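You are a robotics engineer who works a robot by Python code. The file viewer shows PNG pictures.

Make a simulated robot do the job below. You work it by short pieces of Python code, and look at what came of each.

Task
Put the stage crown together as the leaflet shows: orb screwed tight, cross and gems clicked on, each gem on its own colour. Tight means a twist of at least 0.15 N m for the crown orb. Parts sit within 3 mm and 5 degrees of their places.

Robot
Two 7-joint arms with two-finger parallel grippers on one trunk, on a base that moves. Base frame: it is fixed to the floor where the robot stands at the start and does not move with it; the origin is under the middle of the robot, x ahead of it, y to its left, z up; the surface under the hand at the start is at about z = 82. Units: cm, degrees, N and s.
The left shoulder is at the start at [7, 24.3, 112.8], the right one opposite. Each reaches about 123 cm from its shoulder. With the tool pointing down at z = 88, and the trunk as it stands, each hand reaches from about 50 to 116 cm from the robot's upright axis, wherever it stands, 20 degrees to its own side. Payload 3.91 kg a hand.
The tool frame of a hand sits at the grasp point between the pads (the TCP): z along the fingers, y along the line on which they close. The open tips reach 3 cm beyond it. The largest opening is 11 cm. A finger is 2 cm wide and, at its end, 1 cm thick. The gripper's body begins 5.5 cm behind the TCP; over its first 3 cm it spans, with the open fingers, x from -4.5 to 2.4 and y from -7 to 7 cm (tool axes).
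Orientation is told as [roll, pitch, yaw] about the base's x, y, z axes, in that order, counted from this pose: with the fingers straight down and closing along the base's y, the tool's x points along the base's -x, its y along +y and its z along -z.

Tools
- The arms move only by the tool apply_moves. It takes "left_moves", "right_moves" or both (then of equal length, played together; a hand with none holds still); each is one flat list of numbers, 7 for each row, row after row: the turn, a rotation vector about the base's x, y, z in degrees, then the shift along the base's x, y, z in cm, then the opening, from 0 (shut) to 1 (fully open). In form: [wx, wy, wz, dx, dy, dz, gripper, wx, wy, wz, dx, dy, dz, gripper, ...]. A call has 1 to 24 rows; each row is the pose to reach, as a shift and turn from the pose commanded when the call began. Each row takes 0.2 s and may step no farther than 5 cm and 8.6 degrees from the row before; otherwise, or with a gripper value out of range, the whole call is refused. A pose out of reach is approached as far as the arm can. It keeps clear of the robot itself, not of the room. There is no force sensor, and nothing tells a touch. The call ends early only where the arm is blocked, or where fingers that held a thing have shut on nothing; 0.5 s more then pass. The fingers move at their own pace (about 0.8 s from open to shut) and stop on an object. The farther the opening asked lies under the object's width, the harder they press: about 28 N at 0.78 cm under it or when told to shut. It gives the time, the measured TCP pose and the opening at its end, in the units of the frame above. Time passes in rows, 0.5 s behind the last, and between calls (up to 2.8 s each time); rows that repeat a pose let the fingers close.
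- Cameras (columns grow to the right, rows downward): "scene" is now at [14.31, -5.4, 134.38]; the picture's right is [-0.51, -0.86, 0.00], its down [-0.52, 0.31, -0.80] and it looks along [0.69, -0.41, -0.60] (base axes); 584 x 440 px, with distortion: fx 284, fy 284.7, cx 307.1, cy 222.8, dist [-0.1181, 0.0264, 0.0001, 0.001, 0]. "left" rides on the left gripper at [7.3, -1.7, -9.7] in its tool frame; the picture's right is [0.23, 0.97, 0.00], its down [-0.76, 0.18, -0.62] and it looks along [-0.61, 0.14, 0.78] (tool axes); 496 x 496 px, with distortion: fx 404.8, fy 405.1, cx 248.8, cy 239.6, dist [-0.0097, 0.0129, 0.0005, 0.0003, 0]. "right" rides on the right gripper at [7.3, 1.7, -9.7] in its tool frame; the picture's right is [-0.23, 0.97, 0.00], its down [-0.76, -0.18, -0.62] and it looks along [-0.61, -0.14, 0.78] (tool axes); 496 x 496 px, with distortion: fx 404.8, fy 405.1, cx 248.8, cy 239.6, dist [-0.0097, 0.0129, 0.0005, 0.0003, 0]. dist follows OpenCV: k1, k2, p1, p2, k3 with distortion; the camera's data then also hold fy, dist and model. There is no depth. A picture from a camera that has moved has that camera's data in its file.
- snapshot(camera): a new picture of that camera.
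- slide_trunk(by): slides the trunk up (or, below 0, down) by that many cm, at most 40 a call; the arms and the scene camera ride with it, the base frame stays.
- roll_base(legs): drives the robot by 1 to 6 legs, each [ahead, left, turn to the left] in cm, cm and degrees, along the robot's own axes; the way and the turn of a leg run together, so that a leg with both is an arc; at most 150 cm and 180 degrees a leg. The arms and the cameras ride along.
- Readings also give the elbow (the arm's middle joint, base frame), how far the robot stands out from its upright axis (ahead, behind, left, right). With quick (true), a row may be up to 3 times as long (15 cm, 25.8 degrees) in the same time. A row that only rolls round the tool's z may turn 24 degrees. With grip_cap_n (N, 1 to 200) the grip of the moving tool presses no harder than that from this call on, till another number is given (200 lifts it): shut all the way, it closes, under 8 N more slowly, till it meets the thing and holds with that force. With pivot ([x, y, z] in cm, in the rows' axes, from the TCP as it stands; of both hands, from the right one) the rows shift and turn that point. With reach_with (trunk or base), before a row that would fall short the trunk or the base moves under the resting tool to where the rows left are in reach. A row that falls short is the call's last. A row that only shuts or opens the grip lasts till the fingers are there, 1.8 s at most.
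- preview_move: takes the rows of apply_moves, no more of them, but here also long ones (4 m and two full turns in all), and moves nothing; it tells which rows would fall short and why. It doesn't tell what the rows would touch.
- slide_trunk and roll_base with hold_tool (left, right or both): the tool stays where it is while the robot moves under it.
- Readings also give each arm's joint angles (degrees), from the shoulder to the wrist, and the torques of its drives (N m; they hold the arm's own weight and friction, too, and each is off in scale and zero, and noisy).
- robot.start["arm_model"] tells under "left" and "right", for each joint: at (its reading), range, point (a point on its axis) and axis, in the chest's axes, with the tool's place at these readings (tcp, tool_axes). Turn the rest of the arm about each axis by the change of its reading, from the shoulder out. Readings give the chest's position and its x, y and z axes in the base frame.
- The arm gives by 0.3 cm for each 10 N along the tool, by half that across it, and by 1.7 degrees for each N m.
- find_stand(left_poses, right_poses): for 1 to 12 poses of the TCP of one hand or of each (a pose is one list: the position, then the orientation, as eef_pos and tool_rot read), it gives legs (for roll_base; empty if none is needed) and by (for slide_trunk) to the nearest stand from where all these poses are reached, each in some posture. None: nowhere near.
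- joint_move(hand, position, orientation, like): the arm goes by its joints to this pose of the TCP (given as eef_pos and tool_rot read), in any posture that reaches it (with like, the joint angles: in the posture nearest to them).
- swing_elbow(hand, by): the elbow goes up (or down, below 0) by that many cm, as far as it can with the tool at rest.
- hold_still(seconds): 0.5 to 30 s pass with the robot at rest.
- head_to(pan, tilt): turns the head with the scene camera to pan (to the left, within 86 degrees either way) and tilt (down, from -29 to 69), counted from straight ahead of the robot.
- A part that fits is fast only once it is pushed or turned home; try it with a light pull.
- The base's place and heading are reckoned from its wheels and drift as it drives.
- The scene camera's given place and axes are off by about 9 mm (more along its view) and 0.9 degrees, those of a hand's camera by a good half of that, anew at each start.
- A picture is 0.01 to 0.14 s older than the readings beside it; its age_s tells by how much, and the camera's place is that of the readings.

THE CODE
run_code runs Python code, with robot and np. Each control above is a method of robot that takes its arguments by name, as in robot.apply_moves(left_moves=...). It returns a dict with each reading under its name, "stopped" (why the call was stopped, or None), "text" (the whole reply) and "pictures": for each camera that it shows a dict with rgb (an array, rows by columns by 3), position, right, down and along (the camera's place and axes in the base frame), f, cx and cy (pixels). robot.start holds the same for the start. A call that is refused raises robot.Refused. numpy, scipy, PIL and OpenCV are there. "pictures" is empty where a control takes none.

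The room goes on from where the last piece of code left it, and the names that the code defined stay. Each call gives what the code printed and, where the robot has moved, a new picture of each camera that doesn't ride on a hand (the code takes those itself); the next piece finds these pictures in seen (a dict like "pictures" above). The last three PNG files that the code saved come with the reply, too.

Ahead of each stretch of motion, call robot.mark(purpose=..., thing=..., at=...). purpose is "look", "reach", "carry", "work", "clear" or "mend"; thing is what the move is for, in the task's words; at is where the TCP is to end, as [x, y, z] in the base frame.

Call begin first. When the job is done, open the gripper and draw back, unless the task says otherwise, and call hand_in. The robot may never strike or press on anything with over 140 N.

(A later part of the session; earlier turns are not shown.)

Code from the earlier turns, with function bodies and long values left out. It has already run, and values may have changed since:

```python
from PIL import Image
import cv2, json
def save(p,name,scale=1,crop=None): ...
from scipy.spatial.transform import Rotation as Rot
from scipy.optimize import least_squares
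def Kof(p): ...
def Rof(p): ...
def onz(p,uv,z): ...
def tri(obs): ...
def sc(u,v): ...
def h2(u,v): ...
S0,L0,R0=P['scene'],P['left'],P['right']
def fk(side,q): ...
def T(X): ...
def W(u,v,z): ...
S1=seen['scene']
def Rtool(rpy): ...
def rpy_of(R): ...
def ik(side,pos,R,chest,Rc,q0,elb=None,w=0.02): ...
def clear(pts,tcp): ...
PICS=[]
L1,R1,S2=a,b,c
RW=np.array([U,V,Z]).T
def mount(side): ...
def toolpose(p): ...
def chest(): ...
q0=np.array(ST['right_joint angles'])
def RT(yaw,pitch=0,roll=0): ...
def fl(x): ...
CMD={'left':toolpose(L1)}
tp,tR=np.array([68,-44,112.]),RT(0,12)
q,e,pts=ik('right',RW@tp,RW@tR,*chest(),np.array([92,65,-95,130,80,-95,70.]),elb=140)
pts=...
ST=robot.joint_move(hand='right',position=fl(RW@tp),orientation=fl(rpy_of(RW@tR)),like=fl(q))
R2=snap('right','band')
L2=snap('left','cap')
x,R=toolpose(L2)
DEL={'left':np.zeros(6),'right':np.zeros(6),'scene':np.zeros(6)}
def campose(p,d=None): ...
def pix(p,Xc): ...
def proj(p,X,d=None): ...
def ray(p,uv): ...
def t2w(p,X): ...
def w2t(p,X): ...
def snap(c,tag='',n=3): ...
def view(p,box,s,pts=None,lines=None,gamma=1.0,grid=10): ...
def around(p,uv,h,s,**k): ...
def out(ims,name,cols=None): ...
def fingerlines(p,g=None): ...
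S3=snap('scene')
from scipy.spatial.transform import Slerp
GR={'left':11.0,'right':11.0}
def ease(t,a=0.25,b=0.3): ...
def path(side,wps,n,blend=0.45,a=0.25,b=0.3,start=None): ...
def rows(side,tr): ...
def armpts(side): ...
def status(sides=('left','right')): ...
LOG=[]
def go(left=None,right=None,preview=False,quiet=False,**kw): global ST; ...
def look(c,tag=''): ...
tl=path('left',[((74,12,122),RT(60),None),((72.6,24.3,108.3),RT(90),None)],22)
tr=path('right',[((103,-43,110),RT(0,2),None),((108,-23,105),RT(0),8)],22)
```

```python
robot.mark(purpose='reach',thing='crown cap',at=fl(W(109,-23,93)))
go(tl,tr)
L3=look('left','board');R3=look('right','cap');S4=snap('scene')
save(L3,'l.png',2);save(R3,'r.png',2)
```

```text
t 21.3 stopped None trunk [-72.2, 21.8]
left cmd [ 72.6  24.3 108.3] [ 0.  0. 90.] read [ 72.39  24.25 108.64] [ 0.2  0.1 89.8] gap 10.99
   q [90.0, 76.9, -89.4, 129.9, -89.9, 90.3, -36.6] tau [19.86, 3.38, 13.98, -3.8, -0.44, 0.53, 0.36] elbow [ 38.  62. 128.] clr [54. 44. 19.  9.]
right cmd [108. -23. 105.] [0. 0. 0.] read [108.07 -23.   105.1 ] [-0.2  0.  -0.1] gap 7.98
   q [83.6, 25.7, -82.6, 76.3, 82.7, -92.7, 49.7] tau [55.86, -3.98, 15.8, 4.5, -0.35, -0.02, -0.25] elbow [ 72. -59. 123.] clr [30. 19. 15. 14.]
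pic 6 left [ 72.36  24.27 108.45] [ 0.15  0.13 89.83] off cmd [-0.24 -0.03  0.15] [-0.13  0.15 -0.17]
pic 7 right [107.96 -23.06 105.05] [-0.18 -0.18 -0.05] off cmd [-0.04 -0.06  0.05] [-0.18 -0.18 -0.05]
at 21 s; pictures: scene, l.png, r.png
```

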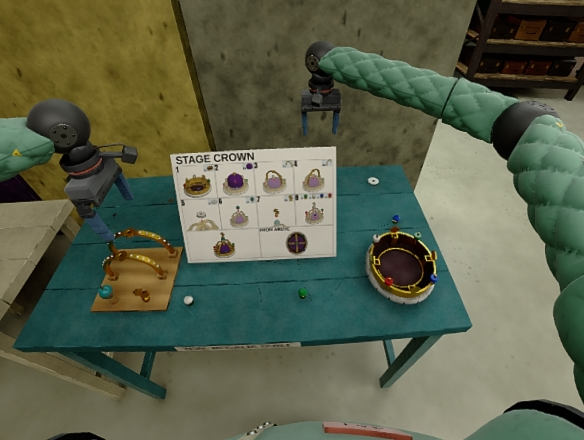

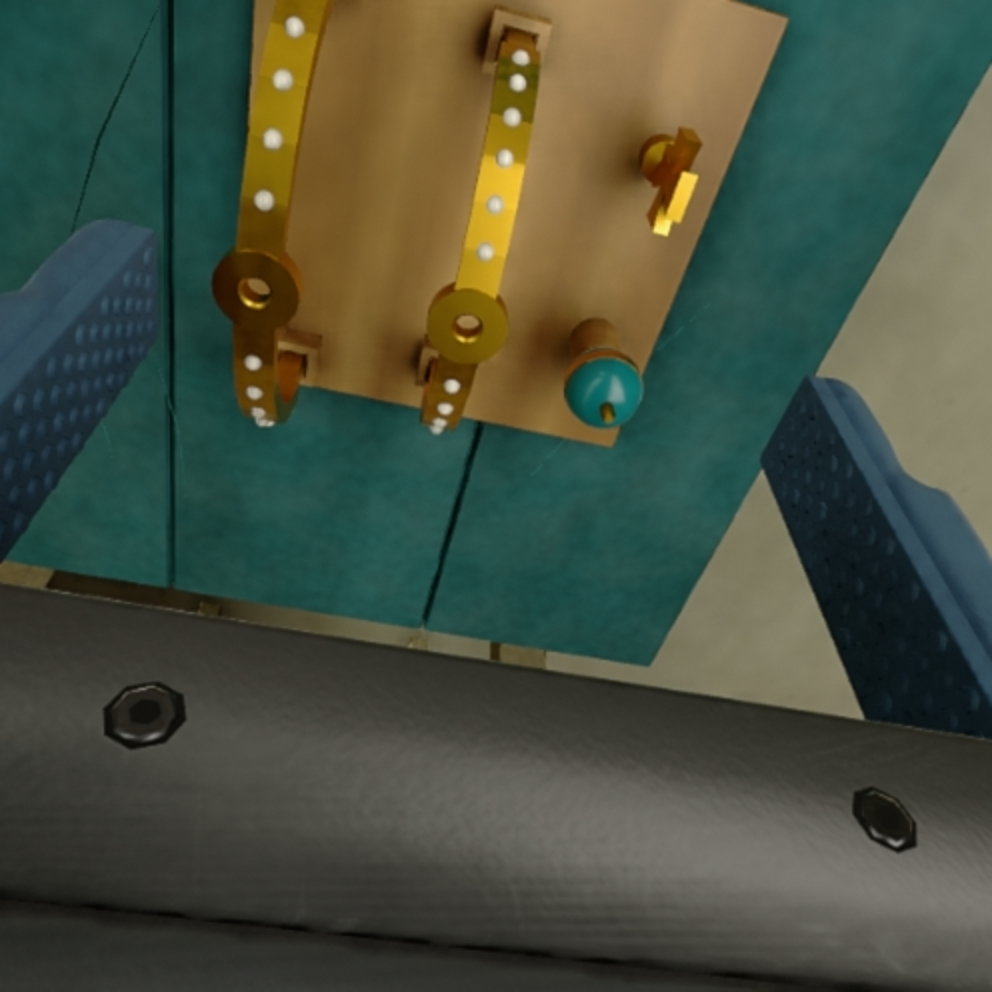

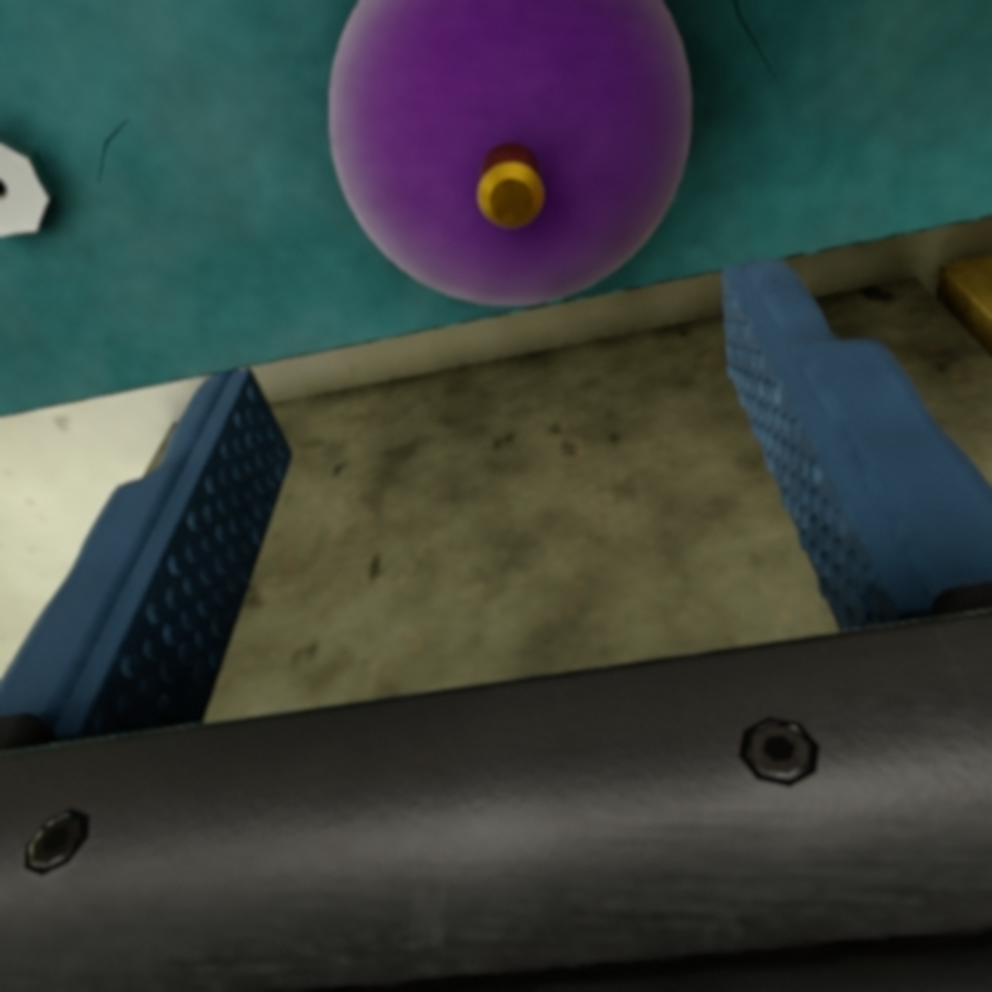

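```python
for p in (S2,S3,S4): print(campose(p)[0],proj(p,[[86,-25,109],[64,-14,83],[63,14,83]]).ravel(),p['st']['robot x, y, heading'],p['st']['chest position'],p['st']['chest axes'])
for k,p in enumerate((L0,R0,S0,S1)): p['i']=-1-k; p['st']=robot.start; p['pre']=True
def ortho(p,z,box=(48,122,-60,60),res=0.1,img=None):
    us=np.arange(box[1],box[0],-res);vs=np.arange(box[3],box[2],-res)
    G=np.stack([*np.meshgrid(us,vs,indexing='ij'),np.full((len(us),len(vs)),z)],-1).reshape(-1,3)
    t,R=campose(p);Xc=(G-t)@R; q=pix(p,Xc); q[(Xc[:,2]<1)|(np.hypot(Xc[:,0],Xc[:,1])>1.5*Xc[:,2])]=-99
    q=q.reshape(len(us),len(vs),2).astype(np.float32)
    return cv2.remap(p['rgb'] if img is None else img,q[...,0],q[...,1],cv2.INTER_CUBIC)
def tealmask(p):
    a=cv2.GaussianBlur(p['rgb'].astype(np.float32),(0,0),1); r,g,b=a[...,0],a[...,1],a[...,2]
    m=((g>1.3*r)&(g>0.93*b)&(b>0.75*g)).astype(np.uint8)
    m=cv2.morphologyEx(m,cv2.MORPH_CLOSE,np.ones((5,5),np.uint8))
    return cv2.erode(m,np.ones((7,7),np.uint8),borderValue=0)
def hp(p,z,box=(48,122,-60,60),res=0.1,s1=1.0,s2=8):
    g=ortho(p,z,box,res,np.log(p['rgb'][...,1:].astype(np.float32).mean(2)+5)); m=(ortho(p,z,box,res,tealmask(p).astype(np.float32))>0.9).astype(np.float32)
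    f=lambda s:cv2.GaussianBlur(g*m,(0,0),s)/(cv2.GaussianBlur(m,(0,0),s)+1e-6)
    return (f(s1)-f(s2))*m,m
ims=[]
for p in (L0,L3,L2,R0,R2,R3):
    h,m=hp(p,81.7,res=0.15); ims.append(np.repeat((np.clip(128+h*1500,0,255)*m).astype(np.uint8)[...,None],3,2))
out(ims,'o.png',2)
```

```text
[ 29.69 -15.11 147.55] [334.39 150.97 294.9  291.65 184.16 300.11] [8.09, -18.63, -24.5] [8.54, -19.65, 127.74] [[0.9102, -0.4142, -0.0069], [0.4142, 0.9102, 0.0033], [0.0049, -0.0059, 1.0]]
[ 30.   -14.98 147.45] [334.99 150.75 295.2  291.91 184.06 300.36] [8.09, -18.63, -24.5] [9.03, -19.76, 127.62] [[0.9102, -0.4141, -0.009], [0.4142, 0.9102, 0.0025], [0.0072, -0.006, 1.0]]
[ 30.07 -14.25 147.53] [337.27 151.19 296.86 292.08 185.53 300.31] [8.09, -18.63, -24.5] [9.3, -19.07, 127.81] [[0.9102, -0.4142, -0.0094], [0.4142, 0.9102, -0.0024], [0.0096, -0.0017, 1.0]]
at 21 s; pictures: o.png
```

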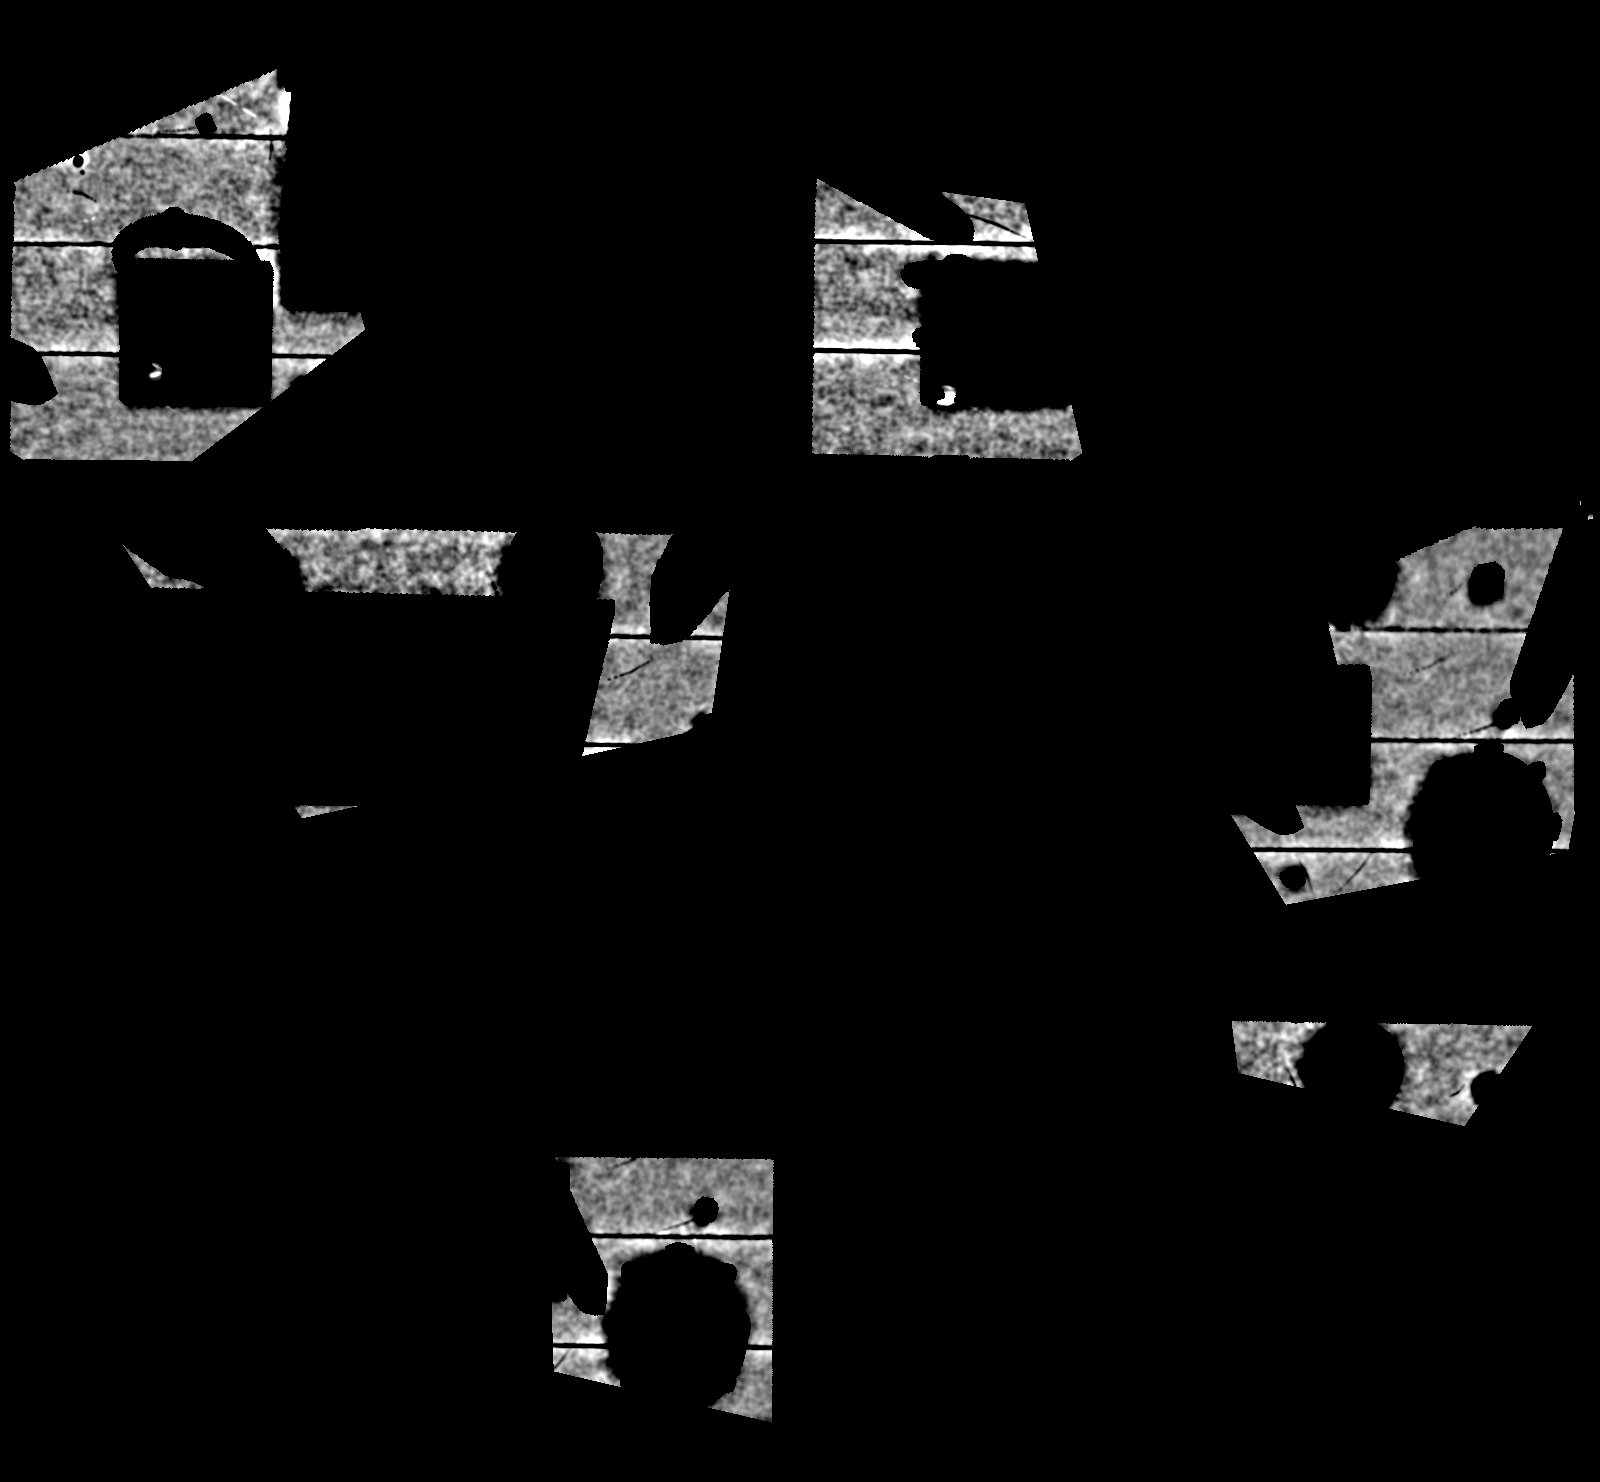

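```python
import time
ODO=np.zeros(3); NOI={}
def campose(p,d=None,odo=None,noi=None):
    d=DEL[p['cam']] if d is None else d
    if '_Rt' not in p: p['_Rt']=(RW.T@Rof(p),RW.T@np.array(p['position'],float))
    R,t=p['_Rt']
    if p.get('pre'):
        o=ODO if odo is None else odo; Q=Rot.from_rotvec([0,0,np.radians(o[2])]).as_matrix(); R=Q@R; t=Q@t+[o[0],o[1],0]
    return t+R@d[:3],R@Rot.from_rotvec(np.radians(d[3:])).as_matrix()
BOX=(48,122,-60,60);RES=0.1
def hpc(p,z):
    h,m=hp(p,z,s1=1.3,s2=7); bad=cv2.dilate((np.abs(h)>0.09).astype(np.uint8),np.ones((5,5),np.uint8))
    g=ortho(p,z,BOX,RES,cv2.GaussianBlur(np.log(p['rgb'][...,1:].astype(np.float32).mean(2)+5),(0,0),0.7)); m=m*(1-bad)
    f=lambda s:cv2.GaussianBlur(g*m,(0,0),s)/(cv2.GaussianBlur(m,(0,0),s)+1e-6)
    return (np.clip(f(1.2)-f(5),-.03,.03)*m).astype(np.float32),m.astype(np.float32)
def match(pics,z,sr=14,hw=25,step=35,thr=0.5):
    H=[hpc(p,z) for p in pics]; tracks=[]
    for i in range(hw+sr,740-hw-sr-1,step):
        for j in range(hw+sr,1200-hw-sr-1,step):
            sl=np.s_[i-hw:i+hw+1,j-hw:j+hw+1]; big=np.s_[i-hw-sr:i+hw+sr+1,j-hw-sr:j+hw+sr+1]
            vis=[k for k,(h,m) in enumerate(H) if m[sl].mean()>0.6]
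            if len(vis)<2: continue
            X=np.array([BOX[1]-i*RES,BOX[3]-j*RES,z])
            ref=min(vis,key=lambda k:np.linalg.norm(campose(pics[k])[0]-X)/H[k][1][sl].mean()**2)
            t,tm=H[ref][0][sl],H[ref][1][sl]; tr=[(pics[ref],proj(pics[ref],X)[0])]
            for k in vis:
                if k==ref: continue
                h,m=H[k][0][big],H[k][1][big]; cc=lambda a,b:cv2.matchTemplate(a,b,cv2.TM_CCORR)
                c=cc(h,t)/np.sqrt(cc(h*h,tm)*cc(m,t*t)+1e-12); a,b=np.unravel_index(np.nanargmax(c),c.shape)
                if c[a,b]<thr or min(a,b)==0 or max(a,b)==2*sr: continue
                da=(c[a-1,b]-c[a+1,b])/2/(c[a-1,b]+c[a+1,b]-2*c[a,b]); db=(c[a,b-1]-c[a,b+1])/2/(c[a,b-1]+c[a,b+1]-2*c[a,b])
                tr.append((pics[k],proj(pics[k],X-RES*np.array([a+da-sr,b+db-sr,0]))[0]))
            if len(tr)>1: tracks.append(tr)
    return tracks
HP=[L0,R0,L2,R1,R2,L3,R3]
t0=time.time();TR=match(HP,81.7);print(len(TR),time.time()-t0)
from collections import Counter
print(Counter(tuple(sorted(p['i'] for p,_ in t)) for t in TR))
def blob(p,uv,r=6,ch=lambda a:a[...,2],frac=0.5):
    uv=np.array(uv,float); A=ch(p['rgb'].astype(float)); yy,xx=np.mgrid[:A.shape[0],:A.shape[1]]
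    for _ in range(3):
        m=np.hypot(xx-uv[0],yy-uv[1])<=r; v=A[m]; lo,hi=np.percentile(v,15),np.percentile(v,95); w=np.clip((v-lo)/(hi-lo)/0.3-(frac-0.15)/0.3,0,1)
        uv=np.array([(xx[m]*w).sum(),(yy[m]*w).sum()])/w.sum()
    return uv
OBS={}
def add(n,p,uv,s=0.5): OBS.setdefault(n,{})[p['i']]=(p,np.array(uv,float),s)
white=lambda a:a.min(2)
for k,q in enumerate([(316,250),(320,267),(330,287),(345,309),(365,332),(389,354),(479,412),(501,420),(520,423),(536,422)]): add('a%d'%k,L0,blob(L0,h2(*q),4.5,white,.4))
for k,q in enumerate([(521,58),(518,82),(513,117),(505,158),(496,204),(486,252),(452,386),(445,409)]): add('a%d'%k,L3,blob(L3,h2(*q),6.5,white,.4))
for k,q in enumerate([(228,337),(230,358),(240,381),(258,406),(280,431),(306,455),(404,510),(431,517)]): add('b%d'%k,L0,blob(L0,h2(*q),4.5,white,.4))
for k,q in enumerate([(295,27),(283,79),(273,139),(264,200),(253,362),(254,393)]): add('b%d'%(k+2),L3,blob(L3,h2(*q),7,white,.4))
out([view(L3,(90,0,400,230),5,pts=[o[L3['i']][1] for o in OBS.values() if L3['i'] in o])],'l.png')
out([around(p,uv,25,8,gamma=.6) for p,uv in [(L3,(72,357)),(L3,(442,409)),(R3,(390,375)),(R3,(28,420)),(R3,(124,184)),(R3,(145,228)),(R3,(362,135)),(R3,(362,183)),(R3,(255,95)),(L2,(160,213)),(R3,(20,95)),(R0,(135,317))]],'r.png',4)
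```

```text
104 2.2608211040496826
Counter({(-1, 6): 46, (-2, 3, 4): 12, (-2, 3): 11, (4, 7): 8, (-2, 4): 7, (-2, 7): 6, (-2, 1): 6, (-2, 4, 7): 5, (-2, 1, 7): 1, (-2, 1, 3): 1, (1, 3): 1})
at 21 s; pictures: l.png, r.png
```

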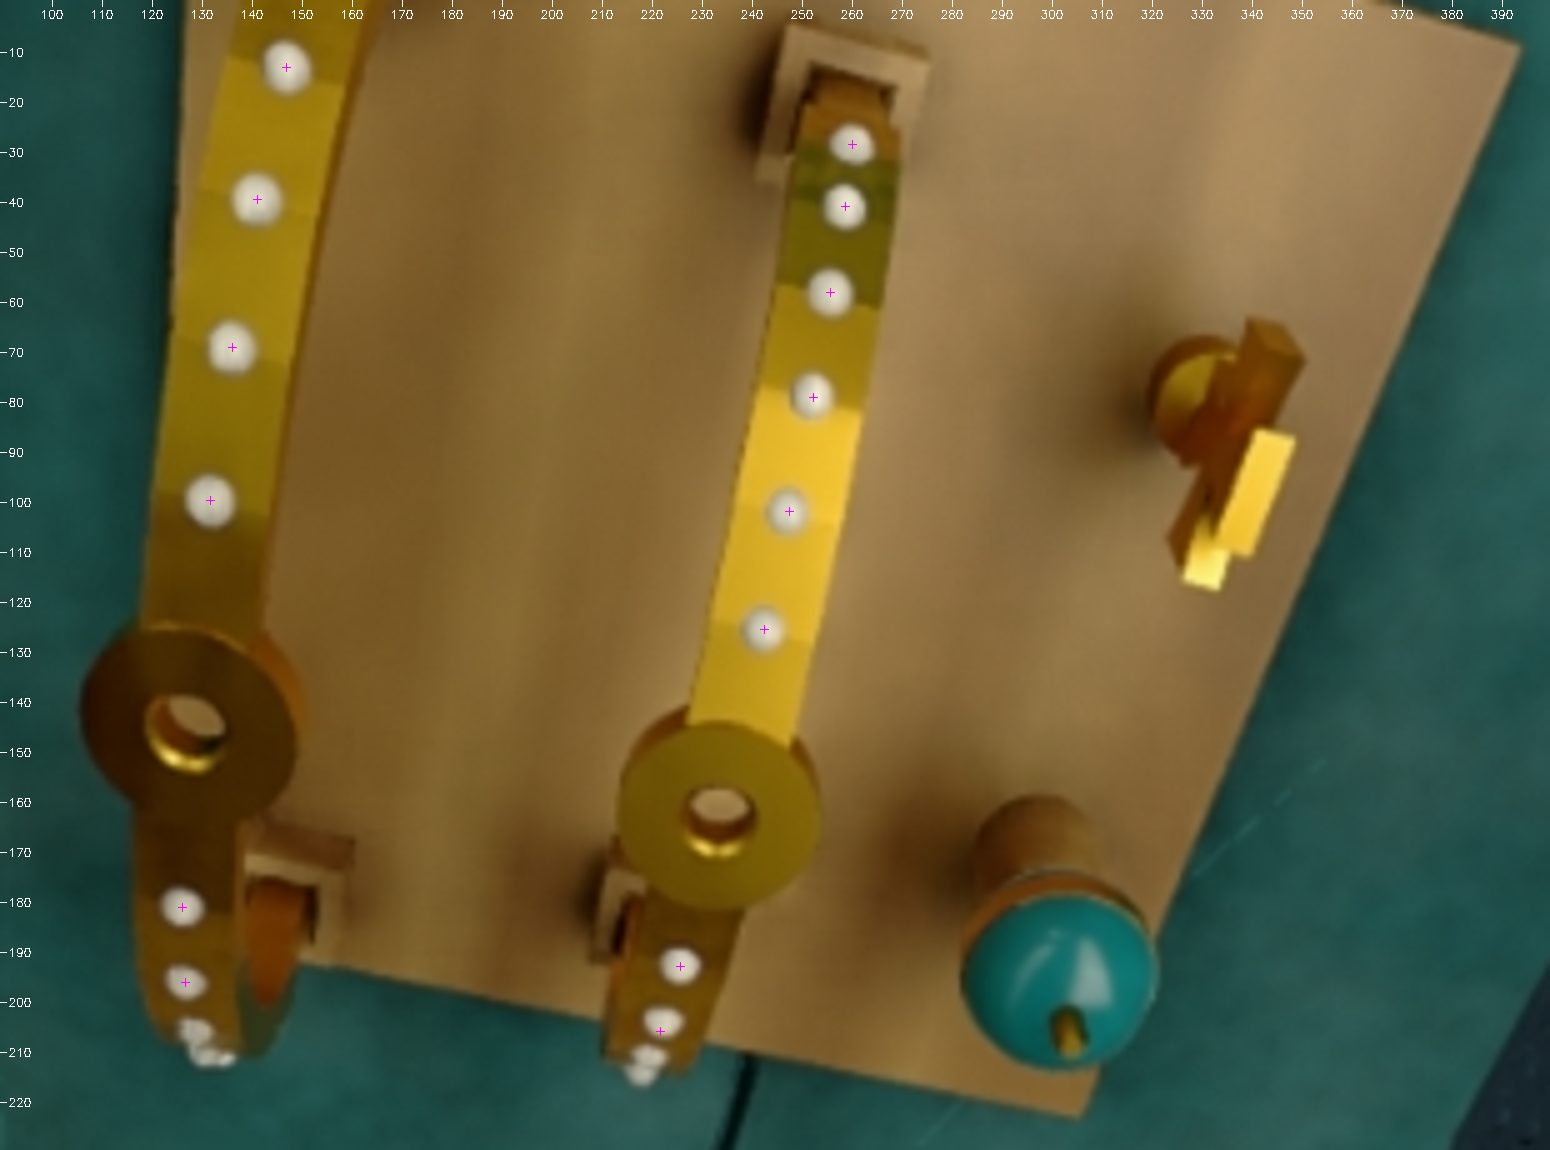

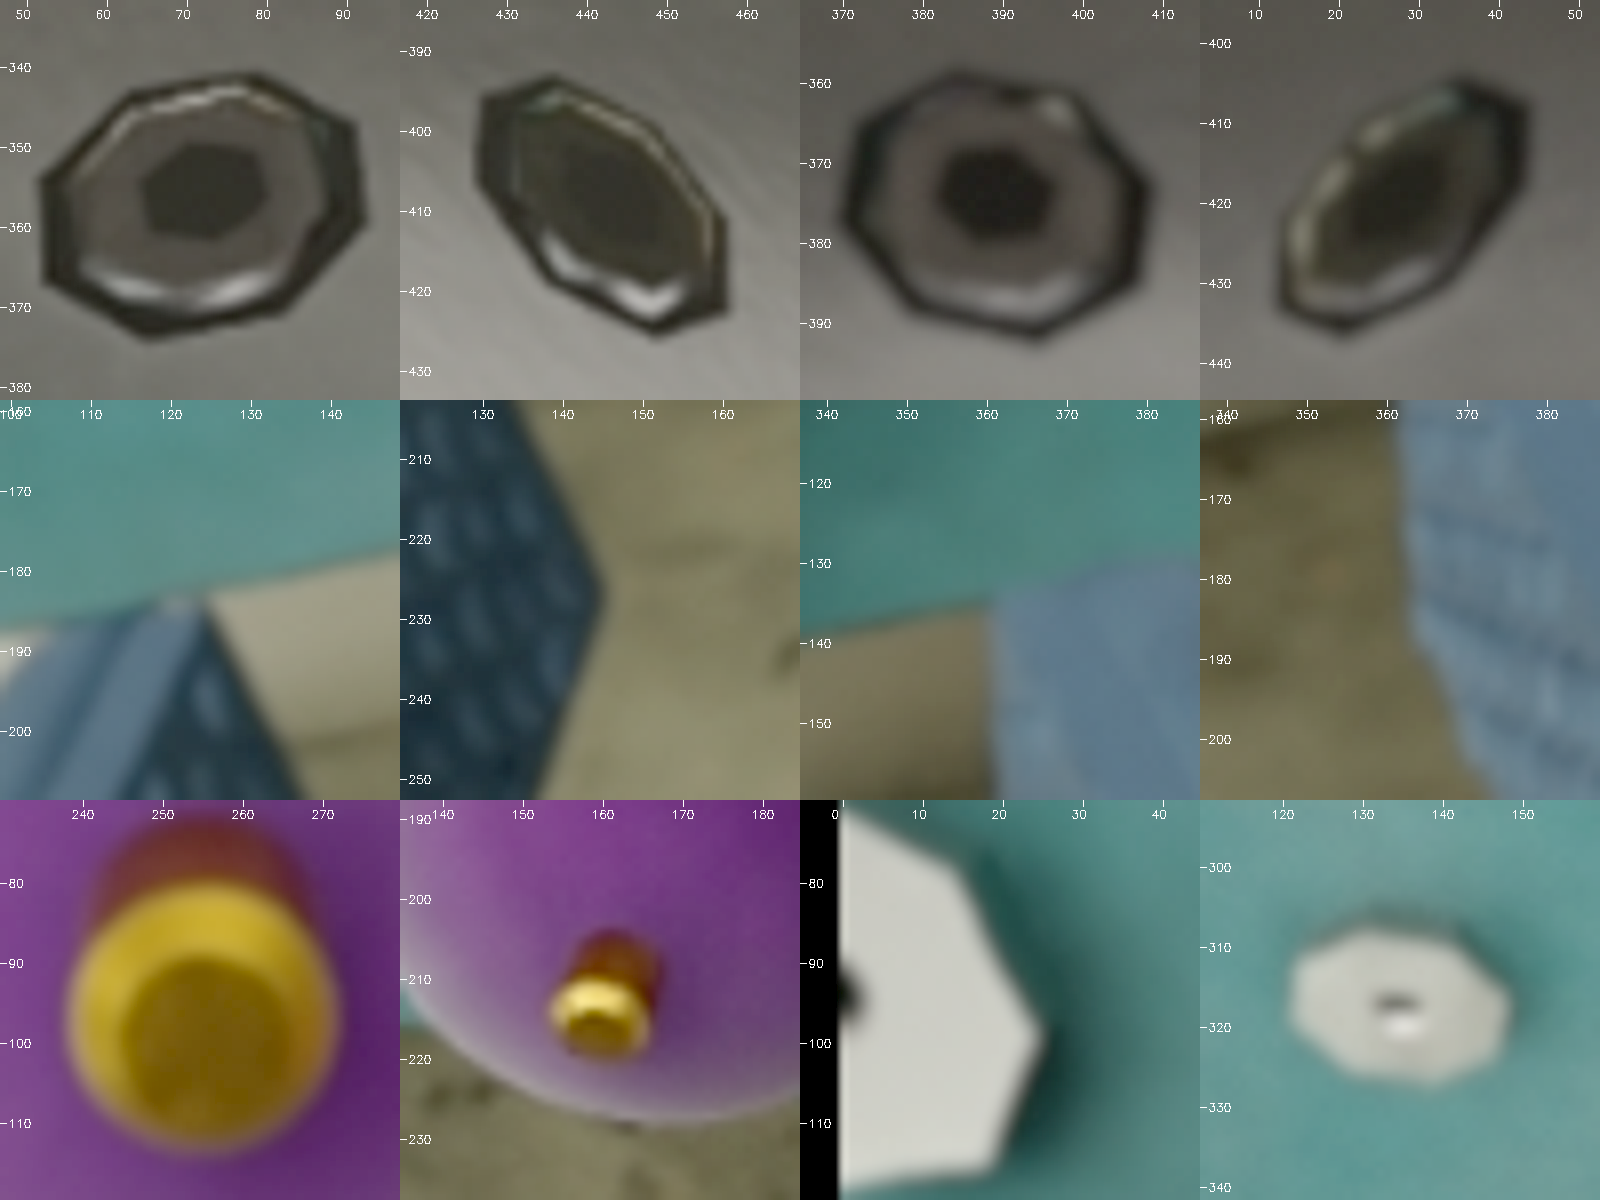

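```python
add('a7',L3,(222,204)); del OBS['a8'],OBS['a9']
add('knob',R3,(255.3,100));add('knob',L2,(159.6,217))
add('bd1',L3,(393.6,8.4));add('bd1',L0,(194.3,4.0));add('bd2',L3,(306.2,223));add('bd2',L0,(350,133.3))
add('bossA',L3,(233.3,163.2));add('bossA',L0,(217.1,193.2));add('bossB',L3,(127,145.8));add('bossB',L0,(177.4,243))
FING=[(L3,10.99,-1,1,(77.5,115.3)),(L3,10.99,-1,-1,(78.8,167.5)),(L3,10.99,1,1,(402.5,187.3)),(L3,10.99,1,-1,(379.7,231)),
      (R2,10.97,-1,1,(85.8,192.3)),(R2,10.97,-1,-1,(108.8,233.8)),(R2,10.97,1,1,(409,124)),(R2,10.97,1,-1,(409,176)),
      (R3,7.98,-1,1,(124.3,183.2)),(R3,7.98,-1,-1,(145.5,227)),(R3,7.98,1,1,(360,134.7)),(R3,7.98,1,-1,(363,185.3))]
FEDGE=[(L3,10.99,-1,1,(0,199.5)),(L3,10.99,-1,-1,(0,280)),(L3,10.99,1,-1,(432.5,359)),(L3,10.99,1,1,(495,349)),(R2,10.97,-1,1,(0,337.5)),(R2,10.97,-1,-1,(49.2,369)),(R2,10.97,1,-1,(486.5,304))]
SCREW=[(L3,-1,(72.3,355.5)),(L3,1,(444.5,408)),(R3,1,(389.2,373.8)),(R3,-1,(27,419.5))]
def seams(p,z,us=(68.7,85.0,101.3),yaw=0,w=1.2):
    o=[]; g=np.log(p['rgb'][...,1:].astype(np.float32).mean(2)+5); m=tealmask(p).astype(np.float32)
    for k,u0 in enumerate(us):
        for v in np.arange(-54,55,4.):
            du=np.arange(-w,w+.01,0.02); G=np.array([[[u0-yaw*vv+d,vv,z] for d in du] for vv in v+np.linspace(-1,1,11)]); q=proj(p,G.reshape(-1,3)).reshape(11,-1,2).astype(np.float32)
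            t,R=campose(p)
            if (G[5,0]-t)@R[:,2]<0.5*np.linalg.norm(G[5,0]-t) or cv2.remap(m,q[...,0],q[...,1],cv2.INTER_LINEAR).min()<0.9: continue
            pr=cv2.remap(g,q[...,0],q[...,1],cv2.INTER_LINEAR).mean(0); d=np.median(pr)-pr
            if d.max()<0.15: continue
            ww=np.clip(d-0.4*d.max(),0,None); c=(ww*du).sum()/ww.sum()
            if np.sqrt((ww*(du-c)**2).sum()/ww.sum())>0.15 or abs(c)>w-0.25: continue
            o.append((p,k,proj(p,[u0-yaw*v+c,v,z])[0]))
    return o
SEAM=sum([seams(p,81.7) for p in HP],[]); print(len(SEAM))
def nrm(p,uv):
    n=cv2.undistortPointsIter(np.array([[uv]],float),Kof(p),np.array(p['dist'],float),None,None,(cv2.TERM_CRITERIA_COUNT,50,0))[0,0]; d=np.array([n[0],n[1],1.]); return d/np.linalg.norm(d)
PAR=dict(z=81.7,yaw=0.,us=np.array([68.7,85,101.3]),fg=np.array([0,1,3,0.]),scr=np.array([2.4,2.4,-6.5]))
def toolproj(p,X,d=None):
    d=DEL[p['cam']] if d is None else d; Rm,tm=mount(p['cam']); return pix(p,(np.atleast_2d(np.array(X,float))-tm-Rm@d[:3])@(Rm@Rot.from_rotvec(np.radians(d[3:])).as_matrix()))
def BA(sp=0.02,sr=0.02,verbose=True,wf=1.0):
    global ODO,PTS
    trk=[[(p,uv,1.0) for p,uv in t] for t in TR]; names=[n for n in OBS if len(OBS[n])>1]; trk+=[list(OBS[n].values()) for n in names]
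    pics={o[0]['i']:o[0] for t in trk for o in t}; pics.update({s[0]['i']:s[0] for s in SEAM}); ids=list(pics); ix={k:i for i,k in enumerate(ids)}
    oi=np.array([ix[o[0]['i']] for t in trk for o in t]); ti=np.array([k for k,t in enumerate(trk) for o in t]); N=np.array([nrm(o[0],o[1]) for t in trk for o in t]); wt=np.array([o[0]['f']/o[2] for t in trk for o in t])
    si=np.array([ix[s[0]['i']] for s in SEAM]); sk=np.array([s[1] for s in SEAM]); SN=np.array([nrm(s[0],s[2]) for s in SEAM]); nT=len(TR); info={}
    def res(x):
        D={'left':x[:6],'right':x[6:12],'scene':x[12:18]}; odo=x[18:21]; z,yaw=x[21:23]; us=x[23:26]; fg=x[26:30]; scr=x[30:33]; nz=x[33:].reshape(-1,6)
        cp=[campose(pics[k],D[pics[k]['cam']],odo) for k in ids]; t=np.array([c[0] for c in cp])+nz[:,:3]; R=Rot.from_rotvec(np.radians(nz[:,3:])).as_matrix()@np.array([c[1] for c in cp])
        o=t[oi]; d=np.einsum('nij,nj->ni',R[oi],N); M=np.eye(3)-d[:,:,None]*d[:,None,:]; w=wt/np.abs((o[:,2]-z)/d[:,2])
        for it in range(2):
            A=np.zeros((len(trk),3,3));b=np.zeros((len(trk),3)); np.add.at(A,ti,M*w[:,None,None]**2); np.add.at(b,ti,np.einsum('nij,nj->ni',M,o)*w[:,None]**2)
            A[:nT,2,2]+=1e7;b[:nT,2]+=1e7*z; X=np.linalg.solve(A,b[...,None])[...,0]; w=wt/np.linalg.norm(X[ti]-o,axis=1)
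        e=np.einsum('nij,nj->ni',M,X[ti]-o)*w[:,None]
        d=np.einsum('nij,nj->ni',R[si],SN); l=(z-t[si,2])/d[:,2]; Y=t[si]+d*l[:,None]; es=(Y[:,0]+yaw*Y[:,1]-us[sk])/(l/400)/1.0
        ef=[toolproj(p,[fg[0]+sx*fg[1],sy*(g/2+fg[3]),fg[2]],D[p['cam']])[0]-uv for p,g,sy,sx,uv in FING]
        ee=[]
        for p,g,sy,sx,uv in FEDGE:
            a,b_=toolproj(p,[[fg[0]+sx*fg[1],sy*(g/2+fg[3]),zz] for zz in(0,-2.5)],D[p['cam']]); n=(b_-a)/np.linalg.norm(b_-a); ee.append(n[0]*(uv[1]-a[1])-n[1]*(uv[0]-a[0]))
        ec=[toolproj(p,[scr[0],s*scr[1],scr[2]],D[p['cam']])[0]-uv for p,s,uv in SCREW]
        pr=np.r_[x[:18]/np.r_[[.3]*3,[.4]*3,[.3]*3,[.4]*3,[.6]*3,[.6]*3],odo/1,(fg-[0,1,3,0])/[.05,.1,.3,.1],(nz/np.r_[[sp]*3,[sr]*3]).ravel()]
        info.update(e=e,es=es,ef=np.array(ef),ee=np.array(ee),ec=np.array(ec),X=X,nz=nz)
        return np.r_[e.ravel(),es,wf*np.ravel(ef)/0.7,wf*np.array(ee)/1.5,wf*np.ravel(ec)/1.0,pr]
    x0=np.r_[DEL['left'],DEL['right'],DEL['scene'],ODO,PAR['z'],PAR['yaw'],PAR['us'],PAR['fg'],PAR['scr'],np.zeros(6*len(ids))]
    s=least_squares(res,x0,loss='soft_l1',f_scale=1.5,x_scale='jac',max_nfev=40); x=s.x; res(x); sd=np.sqrt(np.diag(np.linalg.pinv(s.jac.T@s.jac)))
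    DEL.update(left=x[:6],right=x[6:12],scene=x[12:18]); ODO=x[18:21]; PAR.update(z=x[21],yaw=x[22],us=x[23:26],fg=x[26:30],scr=x[30:33])
    PTS={n:info['X'][nT+k] for k,n in enumerate(names)}
    print(DEL,'\nsd',sd[:18],'\nodo',ODO,PAR,'sd',sd[21],sd[26:30])
    en=np.linalg.norm(info['e'],axis=1); print('track med',np.median(en[ti<nT]),'seam rms',info['es'].std(),'fing',info['ef'].ravel(),info['ee'],info['ec'].ravel())
    if verbose:
        for k,n in enumerate(names): print(n,PTS[n],en[ti==nT+k])
        for k,i in enumerate(ids): print(i,pics[i]['cam'],info['nz'][k])
BA()
```

```text
42
{'left': array([ 0.24,  0.4 ,  0.39,  0.12, -0.19, -0.48]), 'right': array([ 0.18,  0.16,  0.32, -0.02, -0.  , -0.09]), 'scene': array([ 0., -0., -0., -0., -0.,  0.])} 
sd [0.02 0.1  0.13 0.07 0.05 0.07 0.02 0.1  0.13 0.09 0.08 0.05 0.6  0.6  0.6  0.6  0.6  0.6 ] 
odo [-0.03  0.26 -0.28] {'z': np.float64(82.30296550018036), 'yaw': np.float64(-0.008050673485238805), 'us': array([ 68.8 ,  84.97, 101.2 ]), 'fg': array([-0.03,  0.95,  2.55,  0.01]), 'scr': array([ 2.3 ,  2.48, -6.7 ])} sd 0.19311909845513958 [0.05 0.01 0.16 0.04]
track med 0.1273338313628239 seam rms 0.2951575103677887 fing [-0.17 -0.22 -0.16  0.67  1.02  0.35  0.44 -1.01 -0.41 -0.05  0.21  0.24 -0.24 -0.09 -0.92  0.17  0.74  0.62  0.48 -0.14  0.18 -0.58  0.52 -0.54] [ 1.27  0.42  0.31 -0.95 -0.96  0.15 -0.09] [ 0.03 -0.54 -0.5   0.16  0.03  0.06 -0.34  0.33]
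a0 [71.81 22.85 88.17] [0.22 0.16]
a1 [71.81 23.36 89.45] [0.24 0.17]
a2 [71.82 24.14 90.62] [0.37 0.27]
a3 [71.81 25.14 91.72] [0.12 0.09]
a4 [71.83 26.37 92.49] [0.01 0.01]
a5 [71.83 27.75 93.05] [0.56 0.4 ]
a6 [71.9  33.   93.02] [0.26 0.2 ]
a7 [71.92 34.4  92.42] [0.02 0.01]
b2 [78.7  23.06 91.2 ] [0.02 0.01]
b3 [78.72 24.28 92.32] [0.12 0.08]
b4 [78.73 25.75 93.2 ] [0.28 0.18]
b5 [78.75 27.39 93.81] [0.42 0.27]
b6 [78.82 33.19 93.79] [0.49 0.33]
b7 [78.86 34.89 93.11] [0.4  0.28]
knob [108.72 -22.74  92.6 ] [0.21 0.56]
bd1 [61.89 20.12 82.9 ] [0.11 0.13]
bd2 [62.05 40.87 83.03] [0.01 0.01]
bossA [71.87 30.39 93.33] [0.27 0.37]
bossB [78.81 30.33 94.1 ] [0.27 0.4 ]
7 right [ 0.  0. -0. -0.  0. -0.]
4 left [-0. -0.  0. -0.  0. -0.]
-2 right [-0.    0.01 -0.    0.01  0.    0.  ]
1 right [ 0. -0. -0. -0.  0. -0.]
3 right [ 0. -0.  0. -0. -0. -0.]
6 left [-0.    0.01  0.01  0.01  0.    0.  ]
-1 left [ 0.   -0.01 -0.01 -0.01  0.   -0.  ]
at 21 s; pictures: none, as the robot has not moved
```

```python
def oview(p,c,z,h,res=0.01,gamma=0.7,lines=None,step=0.5):
    box=(c[0]-h,c[0]+h,c[1]-h,c[1]+h); im=ortho(p,z,box,res); im=np.ascontiguousarray((255*(im/255.)**gamma).astype(np.uint8))
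    for u in np.arange(np.ceil(box[0]/step)*step,box[1],step):
        a=int(round((box[1]-u)/res)); cv2.line(im,(0,a),(6,a),(255,255,255),1); cv2.putText(im,'%.1f'%u,(8,a+4),0,0.35,(255,255,255),1)
    for v in np.arange(np.ceil(box[2]/step)*step,box[3],step):
        a=int(round((box[3]-v)/res)); cv2.line(im,(a,0),(a,6),(255,255,255),1); cv2.putText(im,'%.1f'%v,(a-16,18),0,0.35,(255,255,255),1)
    for l in lines or []:
        l=np.array(l); q=np.stack([(box[3]-l[:,1])/res,(box[1]-l[:,0])/res],1); cv2.polylines(im,[np.round(q*16).astype(np.int32)],False,(255,0,0),1,cv2.LINE_AA,4)
    return im
def circ(c,r,z=None,n=60):
    a=np.linspace(0,2*np.pi,n); return np.stack([c[0]+r*np.cos(a),c[1]+r*np.sin(a),0*a+(c[2] if z is None else z)],1)
def samp(p,X,img):
    q=proj(p,X).astype(np.float32); from scipy.ndimage import map_coordinates
    return map_coordinates(img,[q[:,1],q[:,0]],order=1,cval=np.nan)
from scipy.optimize import minimize
def yel(p,s=0.8): a=p['rgb'].astype(np.float32); return cv2.GaussianBlur(np.minimum(a[...,0],a[...,1])-a[...,2],(0,0),s)
x=np.array([70.1,-41.9,83.7,6.2])
for s in (3,0.8):
    Y=[yel(p,s) for p in (R0,R2)]
    x=minimize(lambda x:-sum(np.nanmean(samp(p,circ(x[:3],x[3],n=200),y)) for p,y in zip((R0,R2),Y)),x,method='Nelder-Mead',options=dict(initial_simplex=x+np.r_[np.zeros((1,4)),np.eye(4)*.15])).x
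print('ring',x); RING=x
ims=[oview(p,c,87.0,2) for p in (R2,R0) for c in [(70,-49.1),(70,-34.8),(78.3,-42),(61.7,-42)]]
out(ims,'o.png',4)
K=PTS['knob']
out([around(p,proj(p,K)[0],h,s,lines=[proj(p,circ(K,r,z)) for r,z in((.9,K[2]-.35),(.9,K[2]-2.2),(5.9,82.3))],gamma=.7) for p,h,s in((L2,60,6),(R3,120,3))],'r.png')
```

```text
ring [ 70.07 -41.72  83.5    6.26]
at 21 s; pictures: o.png, r.png
```

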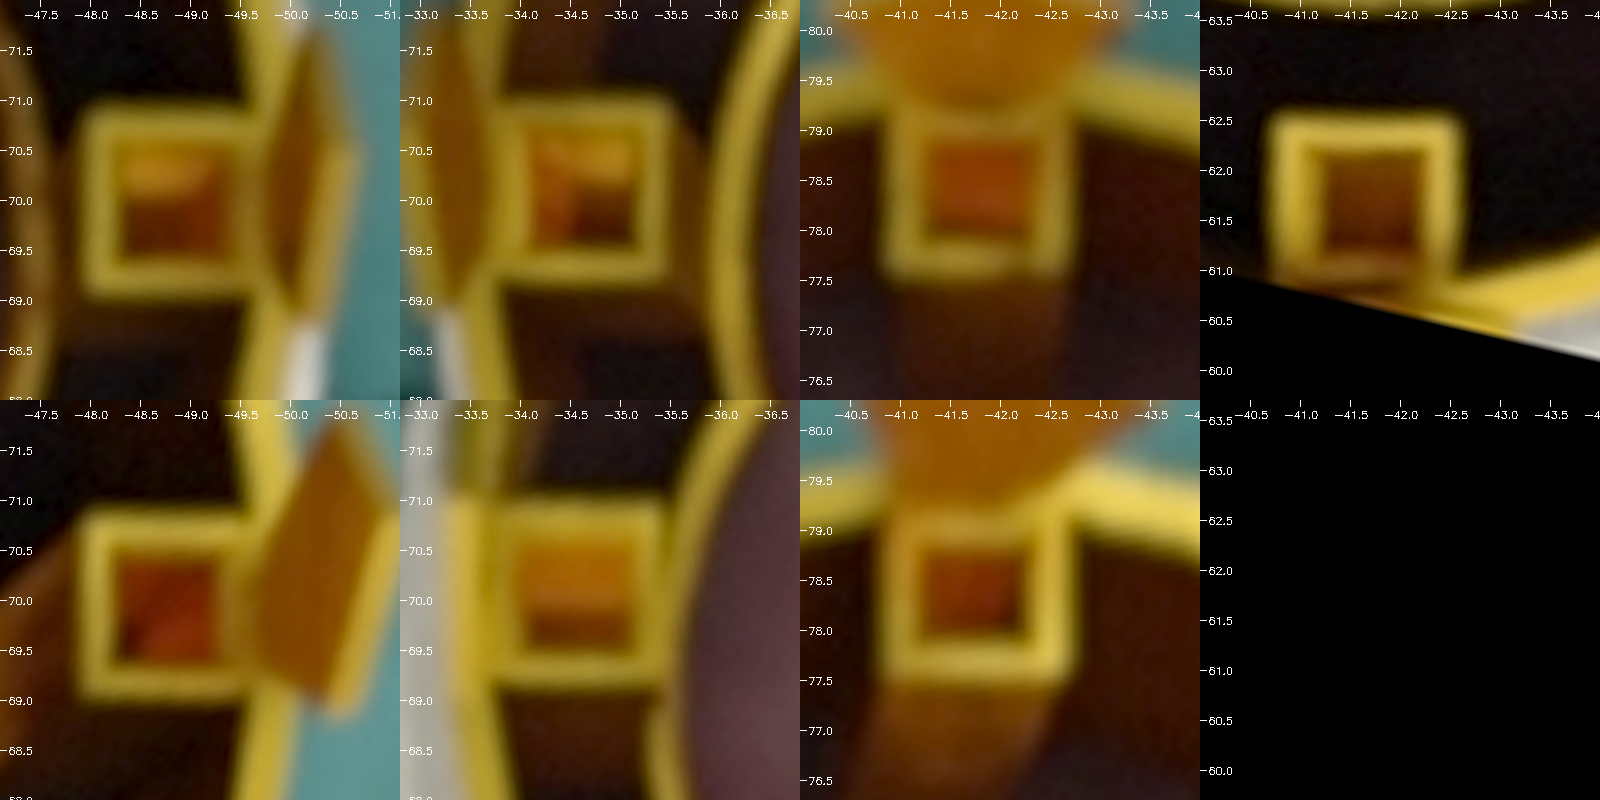

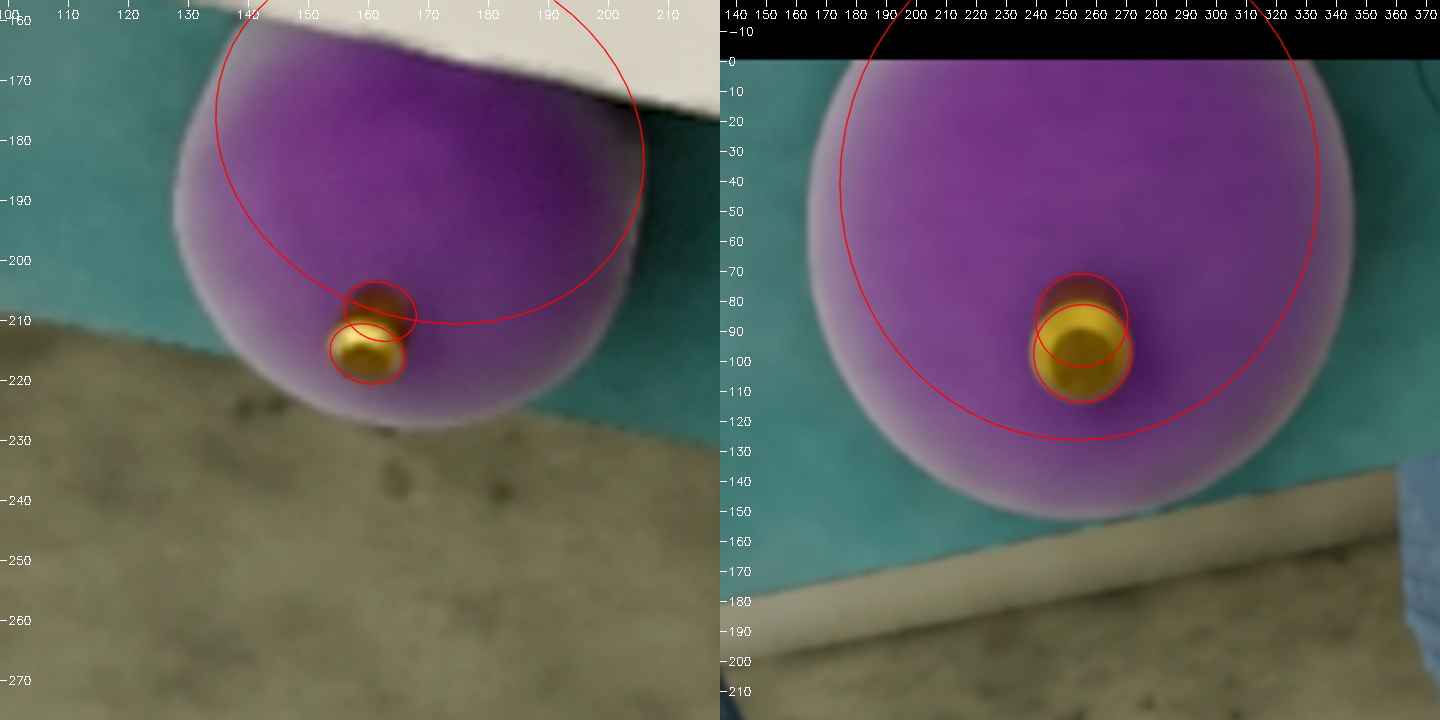

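```python
def grip(tr,g,n=1): return tr+[(tr[-1][0],tr[-1][1],g)]*n
def here(s): return [(*CMD[s],GR[s])]
robot.mark(purpose='reach',thing='crown cap',at=fl(W(K[0],K[1],93.45)))
tr=path('right',[((K[0]+.02,K[1]+.04,98),None,4.5),((K[0]+.02,K[1]+.04,93.42),None,4.0)],8,b=0.5)
go(right=grip(tr,0))
R4=look('right','cap held'); 
out(view(R4,(100,0,400,330),3,lines=[proj(R4,circ(K,.9,z)) for z in (92.25,90.4)],gamma=.7),'r.png')
```

```text
t 23.9 stopped None trunk [-72.2, 21.8]
right cmd [108.74 -22.7   93.42] [0. 0. 0.] read [108.9  -22.61  93.29] [-0.1  0.  -0.1] gap 1.72
   q [77.7, 23.9, -85.2, 72.1, 78.9, -85.8, 47.7] tau [57.18, -2.2, 16.58, 6.79, -0.38, 0.01, -0.21] elbow [ 71. -57. 117.] clr [27. 15.  9. 10.]
pic 9 right [108.83 -22.77  93.45] [-0.11 -0.05  0.05] off cmd [ 0.09 -0.07  0.03] [-0.11 -0.05  0.05]
at 24 s; pictures: scene, r.png
```

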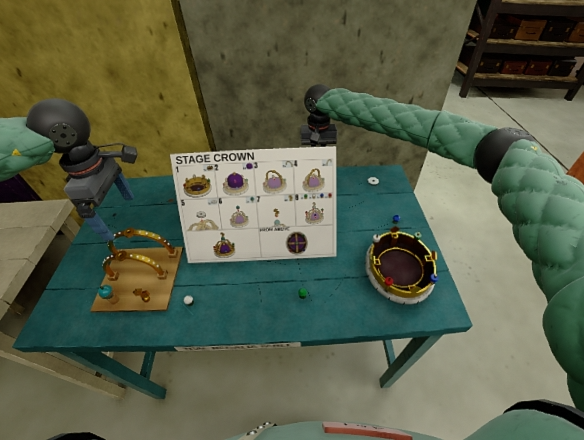

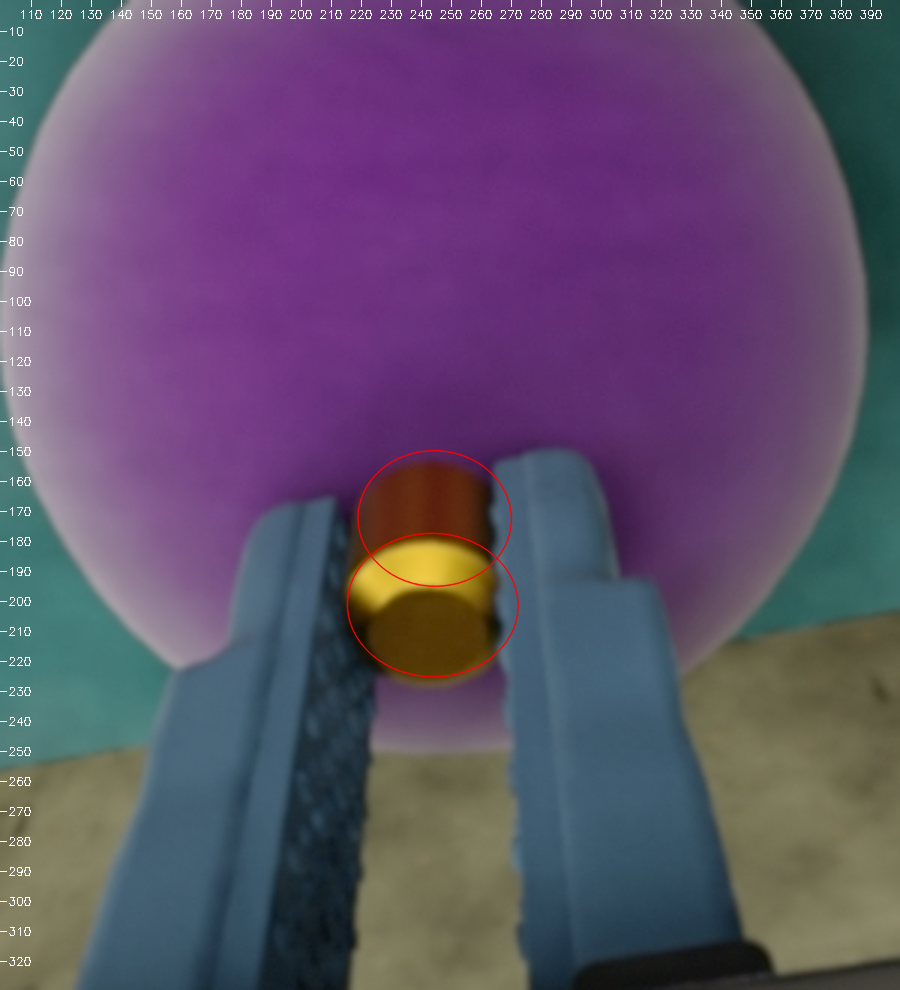

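```python
FING+=[(R4,1.72,-1,1,(211,165)),(R4,1.72,1,1,(264.5,152.7))]
kn=w2t(R4,onz(R4,(243,212),92.6)); print('knob in tool',kn)
C=np.array([70.05,-41.71])
robot.mark(purpose='carry',thing='crown cap',at=fl(W(*C,93.9)))
tr=path('right',[((108.5,-23.5,101),None,None),((101,-42,105),None,None),((*C,105.5),None,None),((*C,99.3),None,None)],24,a=.2,b=.35)
go(right=tr)
R5=look('right','cap over band'); S5=snap('scene')
out([view(R5,(0,0,496,400),2,lines=[proj(R5,circ([*C,87],r)) for r in (6.2,)]+[proj(R5,circ(t2w(R5,kn),.6))],gamma=.7,grid=50),view(S5,(350,190,460,310),7,gamma=.8)],'r.png')
print(t2w(R5,kn),t2w(R5,kn+[0,0,10.3]))
out([oview(L3,(71.85,30.4),93.33,2),oview(L3,(71.83,27),92.7,2),oview(L3,(71.8,23.2),84.3,2),oview(L3,(78.8,30.4),94.1,2),oview(L0,(71.85,30.4),93.33,2),oview(L0,(71.9,37.5),84.3,2),oview(L0,(71.8,23.2),84.3,2),oview(L3,(78.9,38.7),84.3,2)],'o.png',4)
```

```text
knob in tool [-0.01 -0.02  0.85]
t 29.6 stopped None trunk [-72.2, 21.8]
right cmd [ 70.05 -41.71  99.3 ] [0. 0. 0.] read [ 70.   -41.76  99.28] [-0.1 -0.1 -0.1] gap 1.72
   q [74.3, 65.6, -84.4, 133.1, 78.9, -87.9, 67.0] tau [30.04, 4.0, 15.17, 5.79, -0.42, -0.2, -0.34] elbow [ 46. -86. 121.] clr [58. 49. 19. 14.]
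pic 10 right [ 70.05 -41.76  99.43] [-0.06 -0.09 -0.1 ] off cmd [-0.   -0.05  0.13] [-0.06 -0.09 -0.1 ]
[ 70.06 -41.78  98.58] [ 70.08 -41.79  88.28]
at 30 s; pictures: scene, r.png, o.png
```

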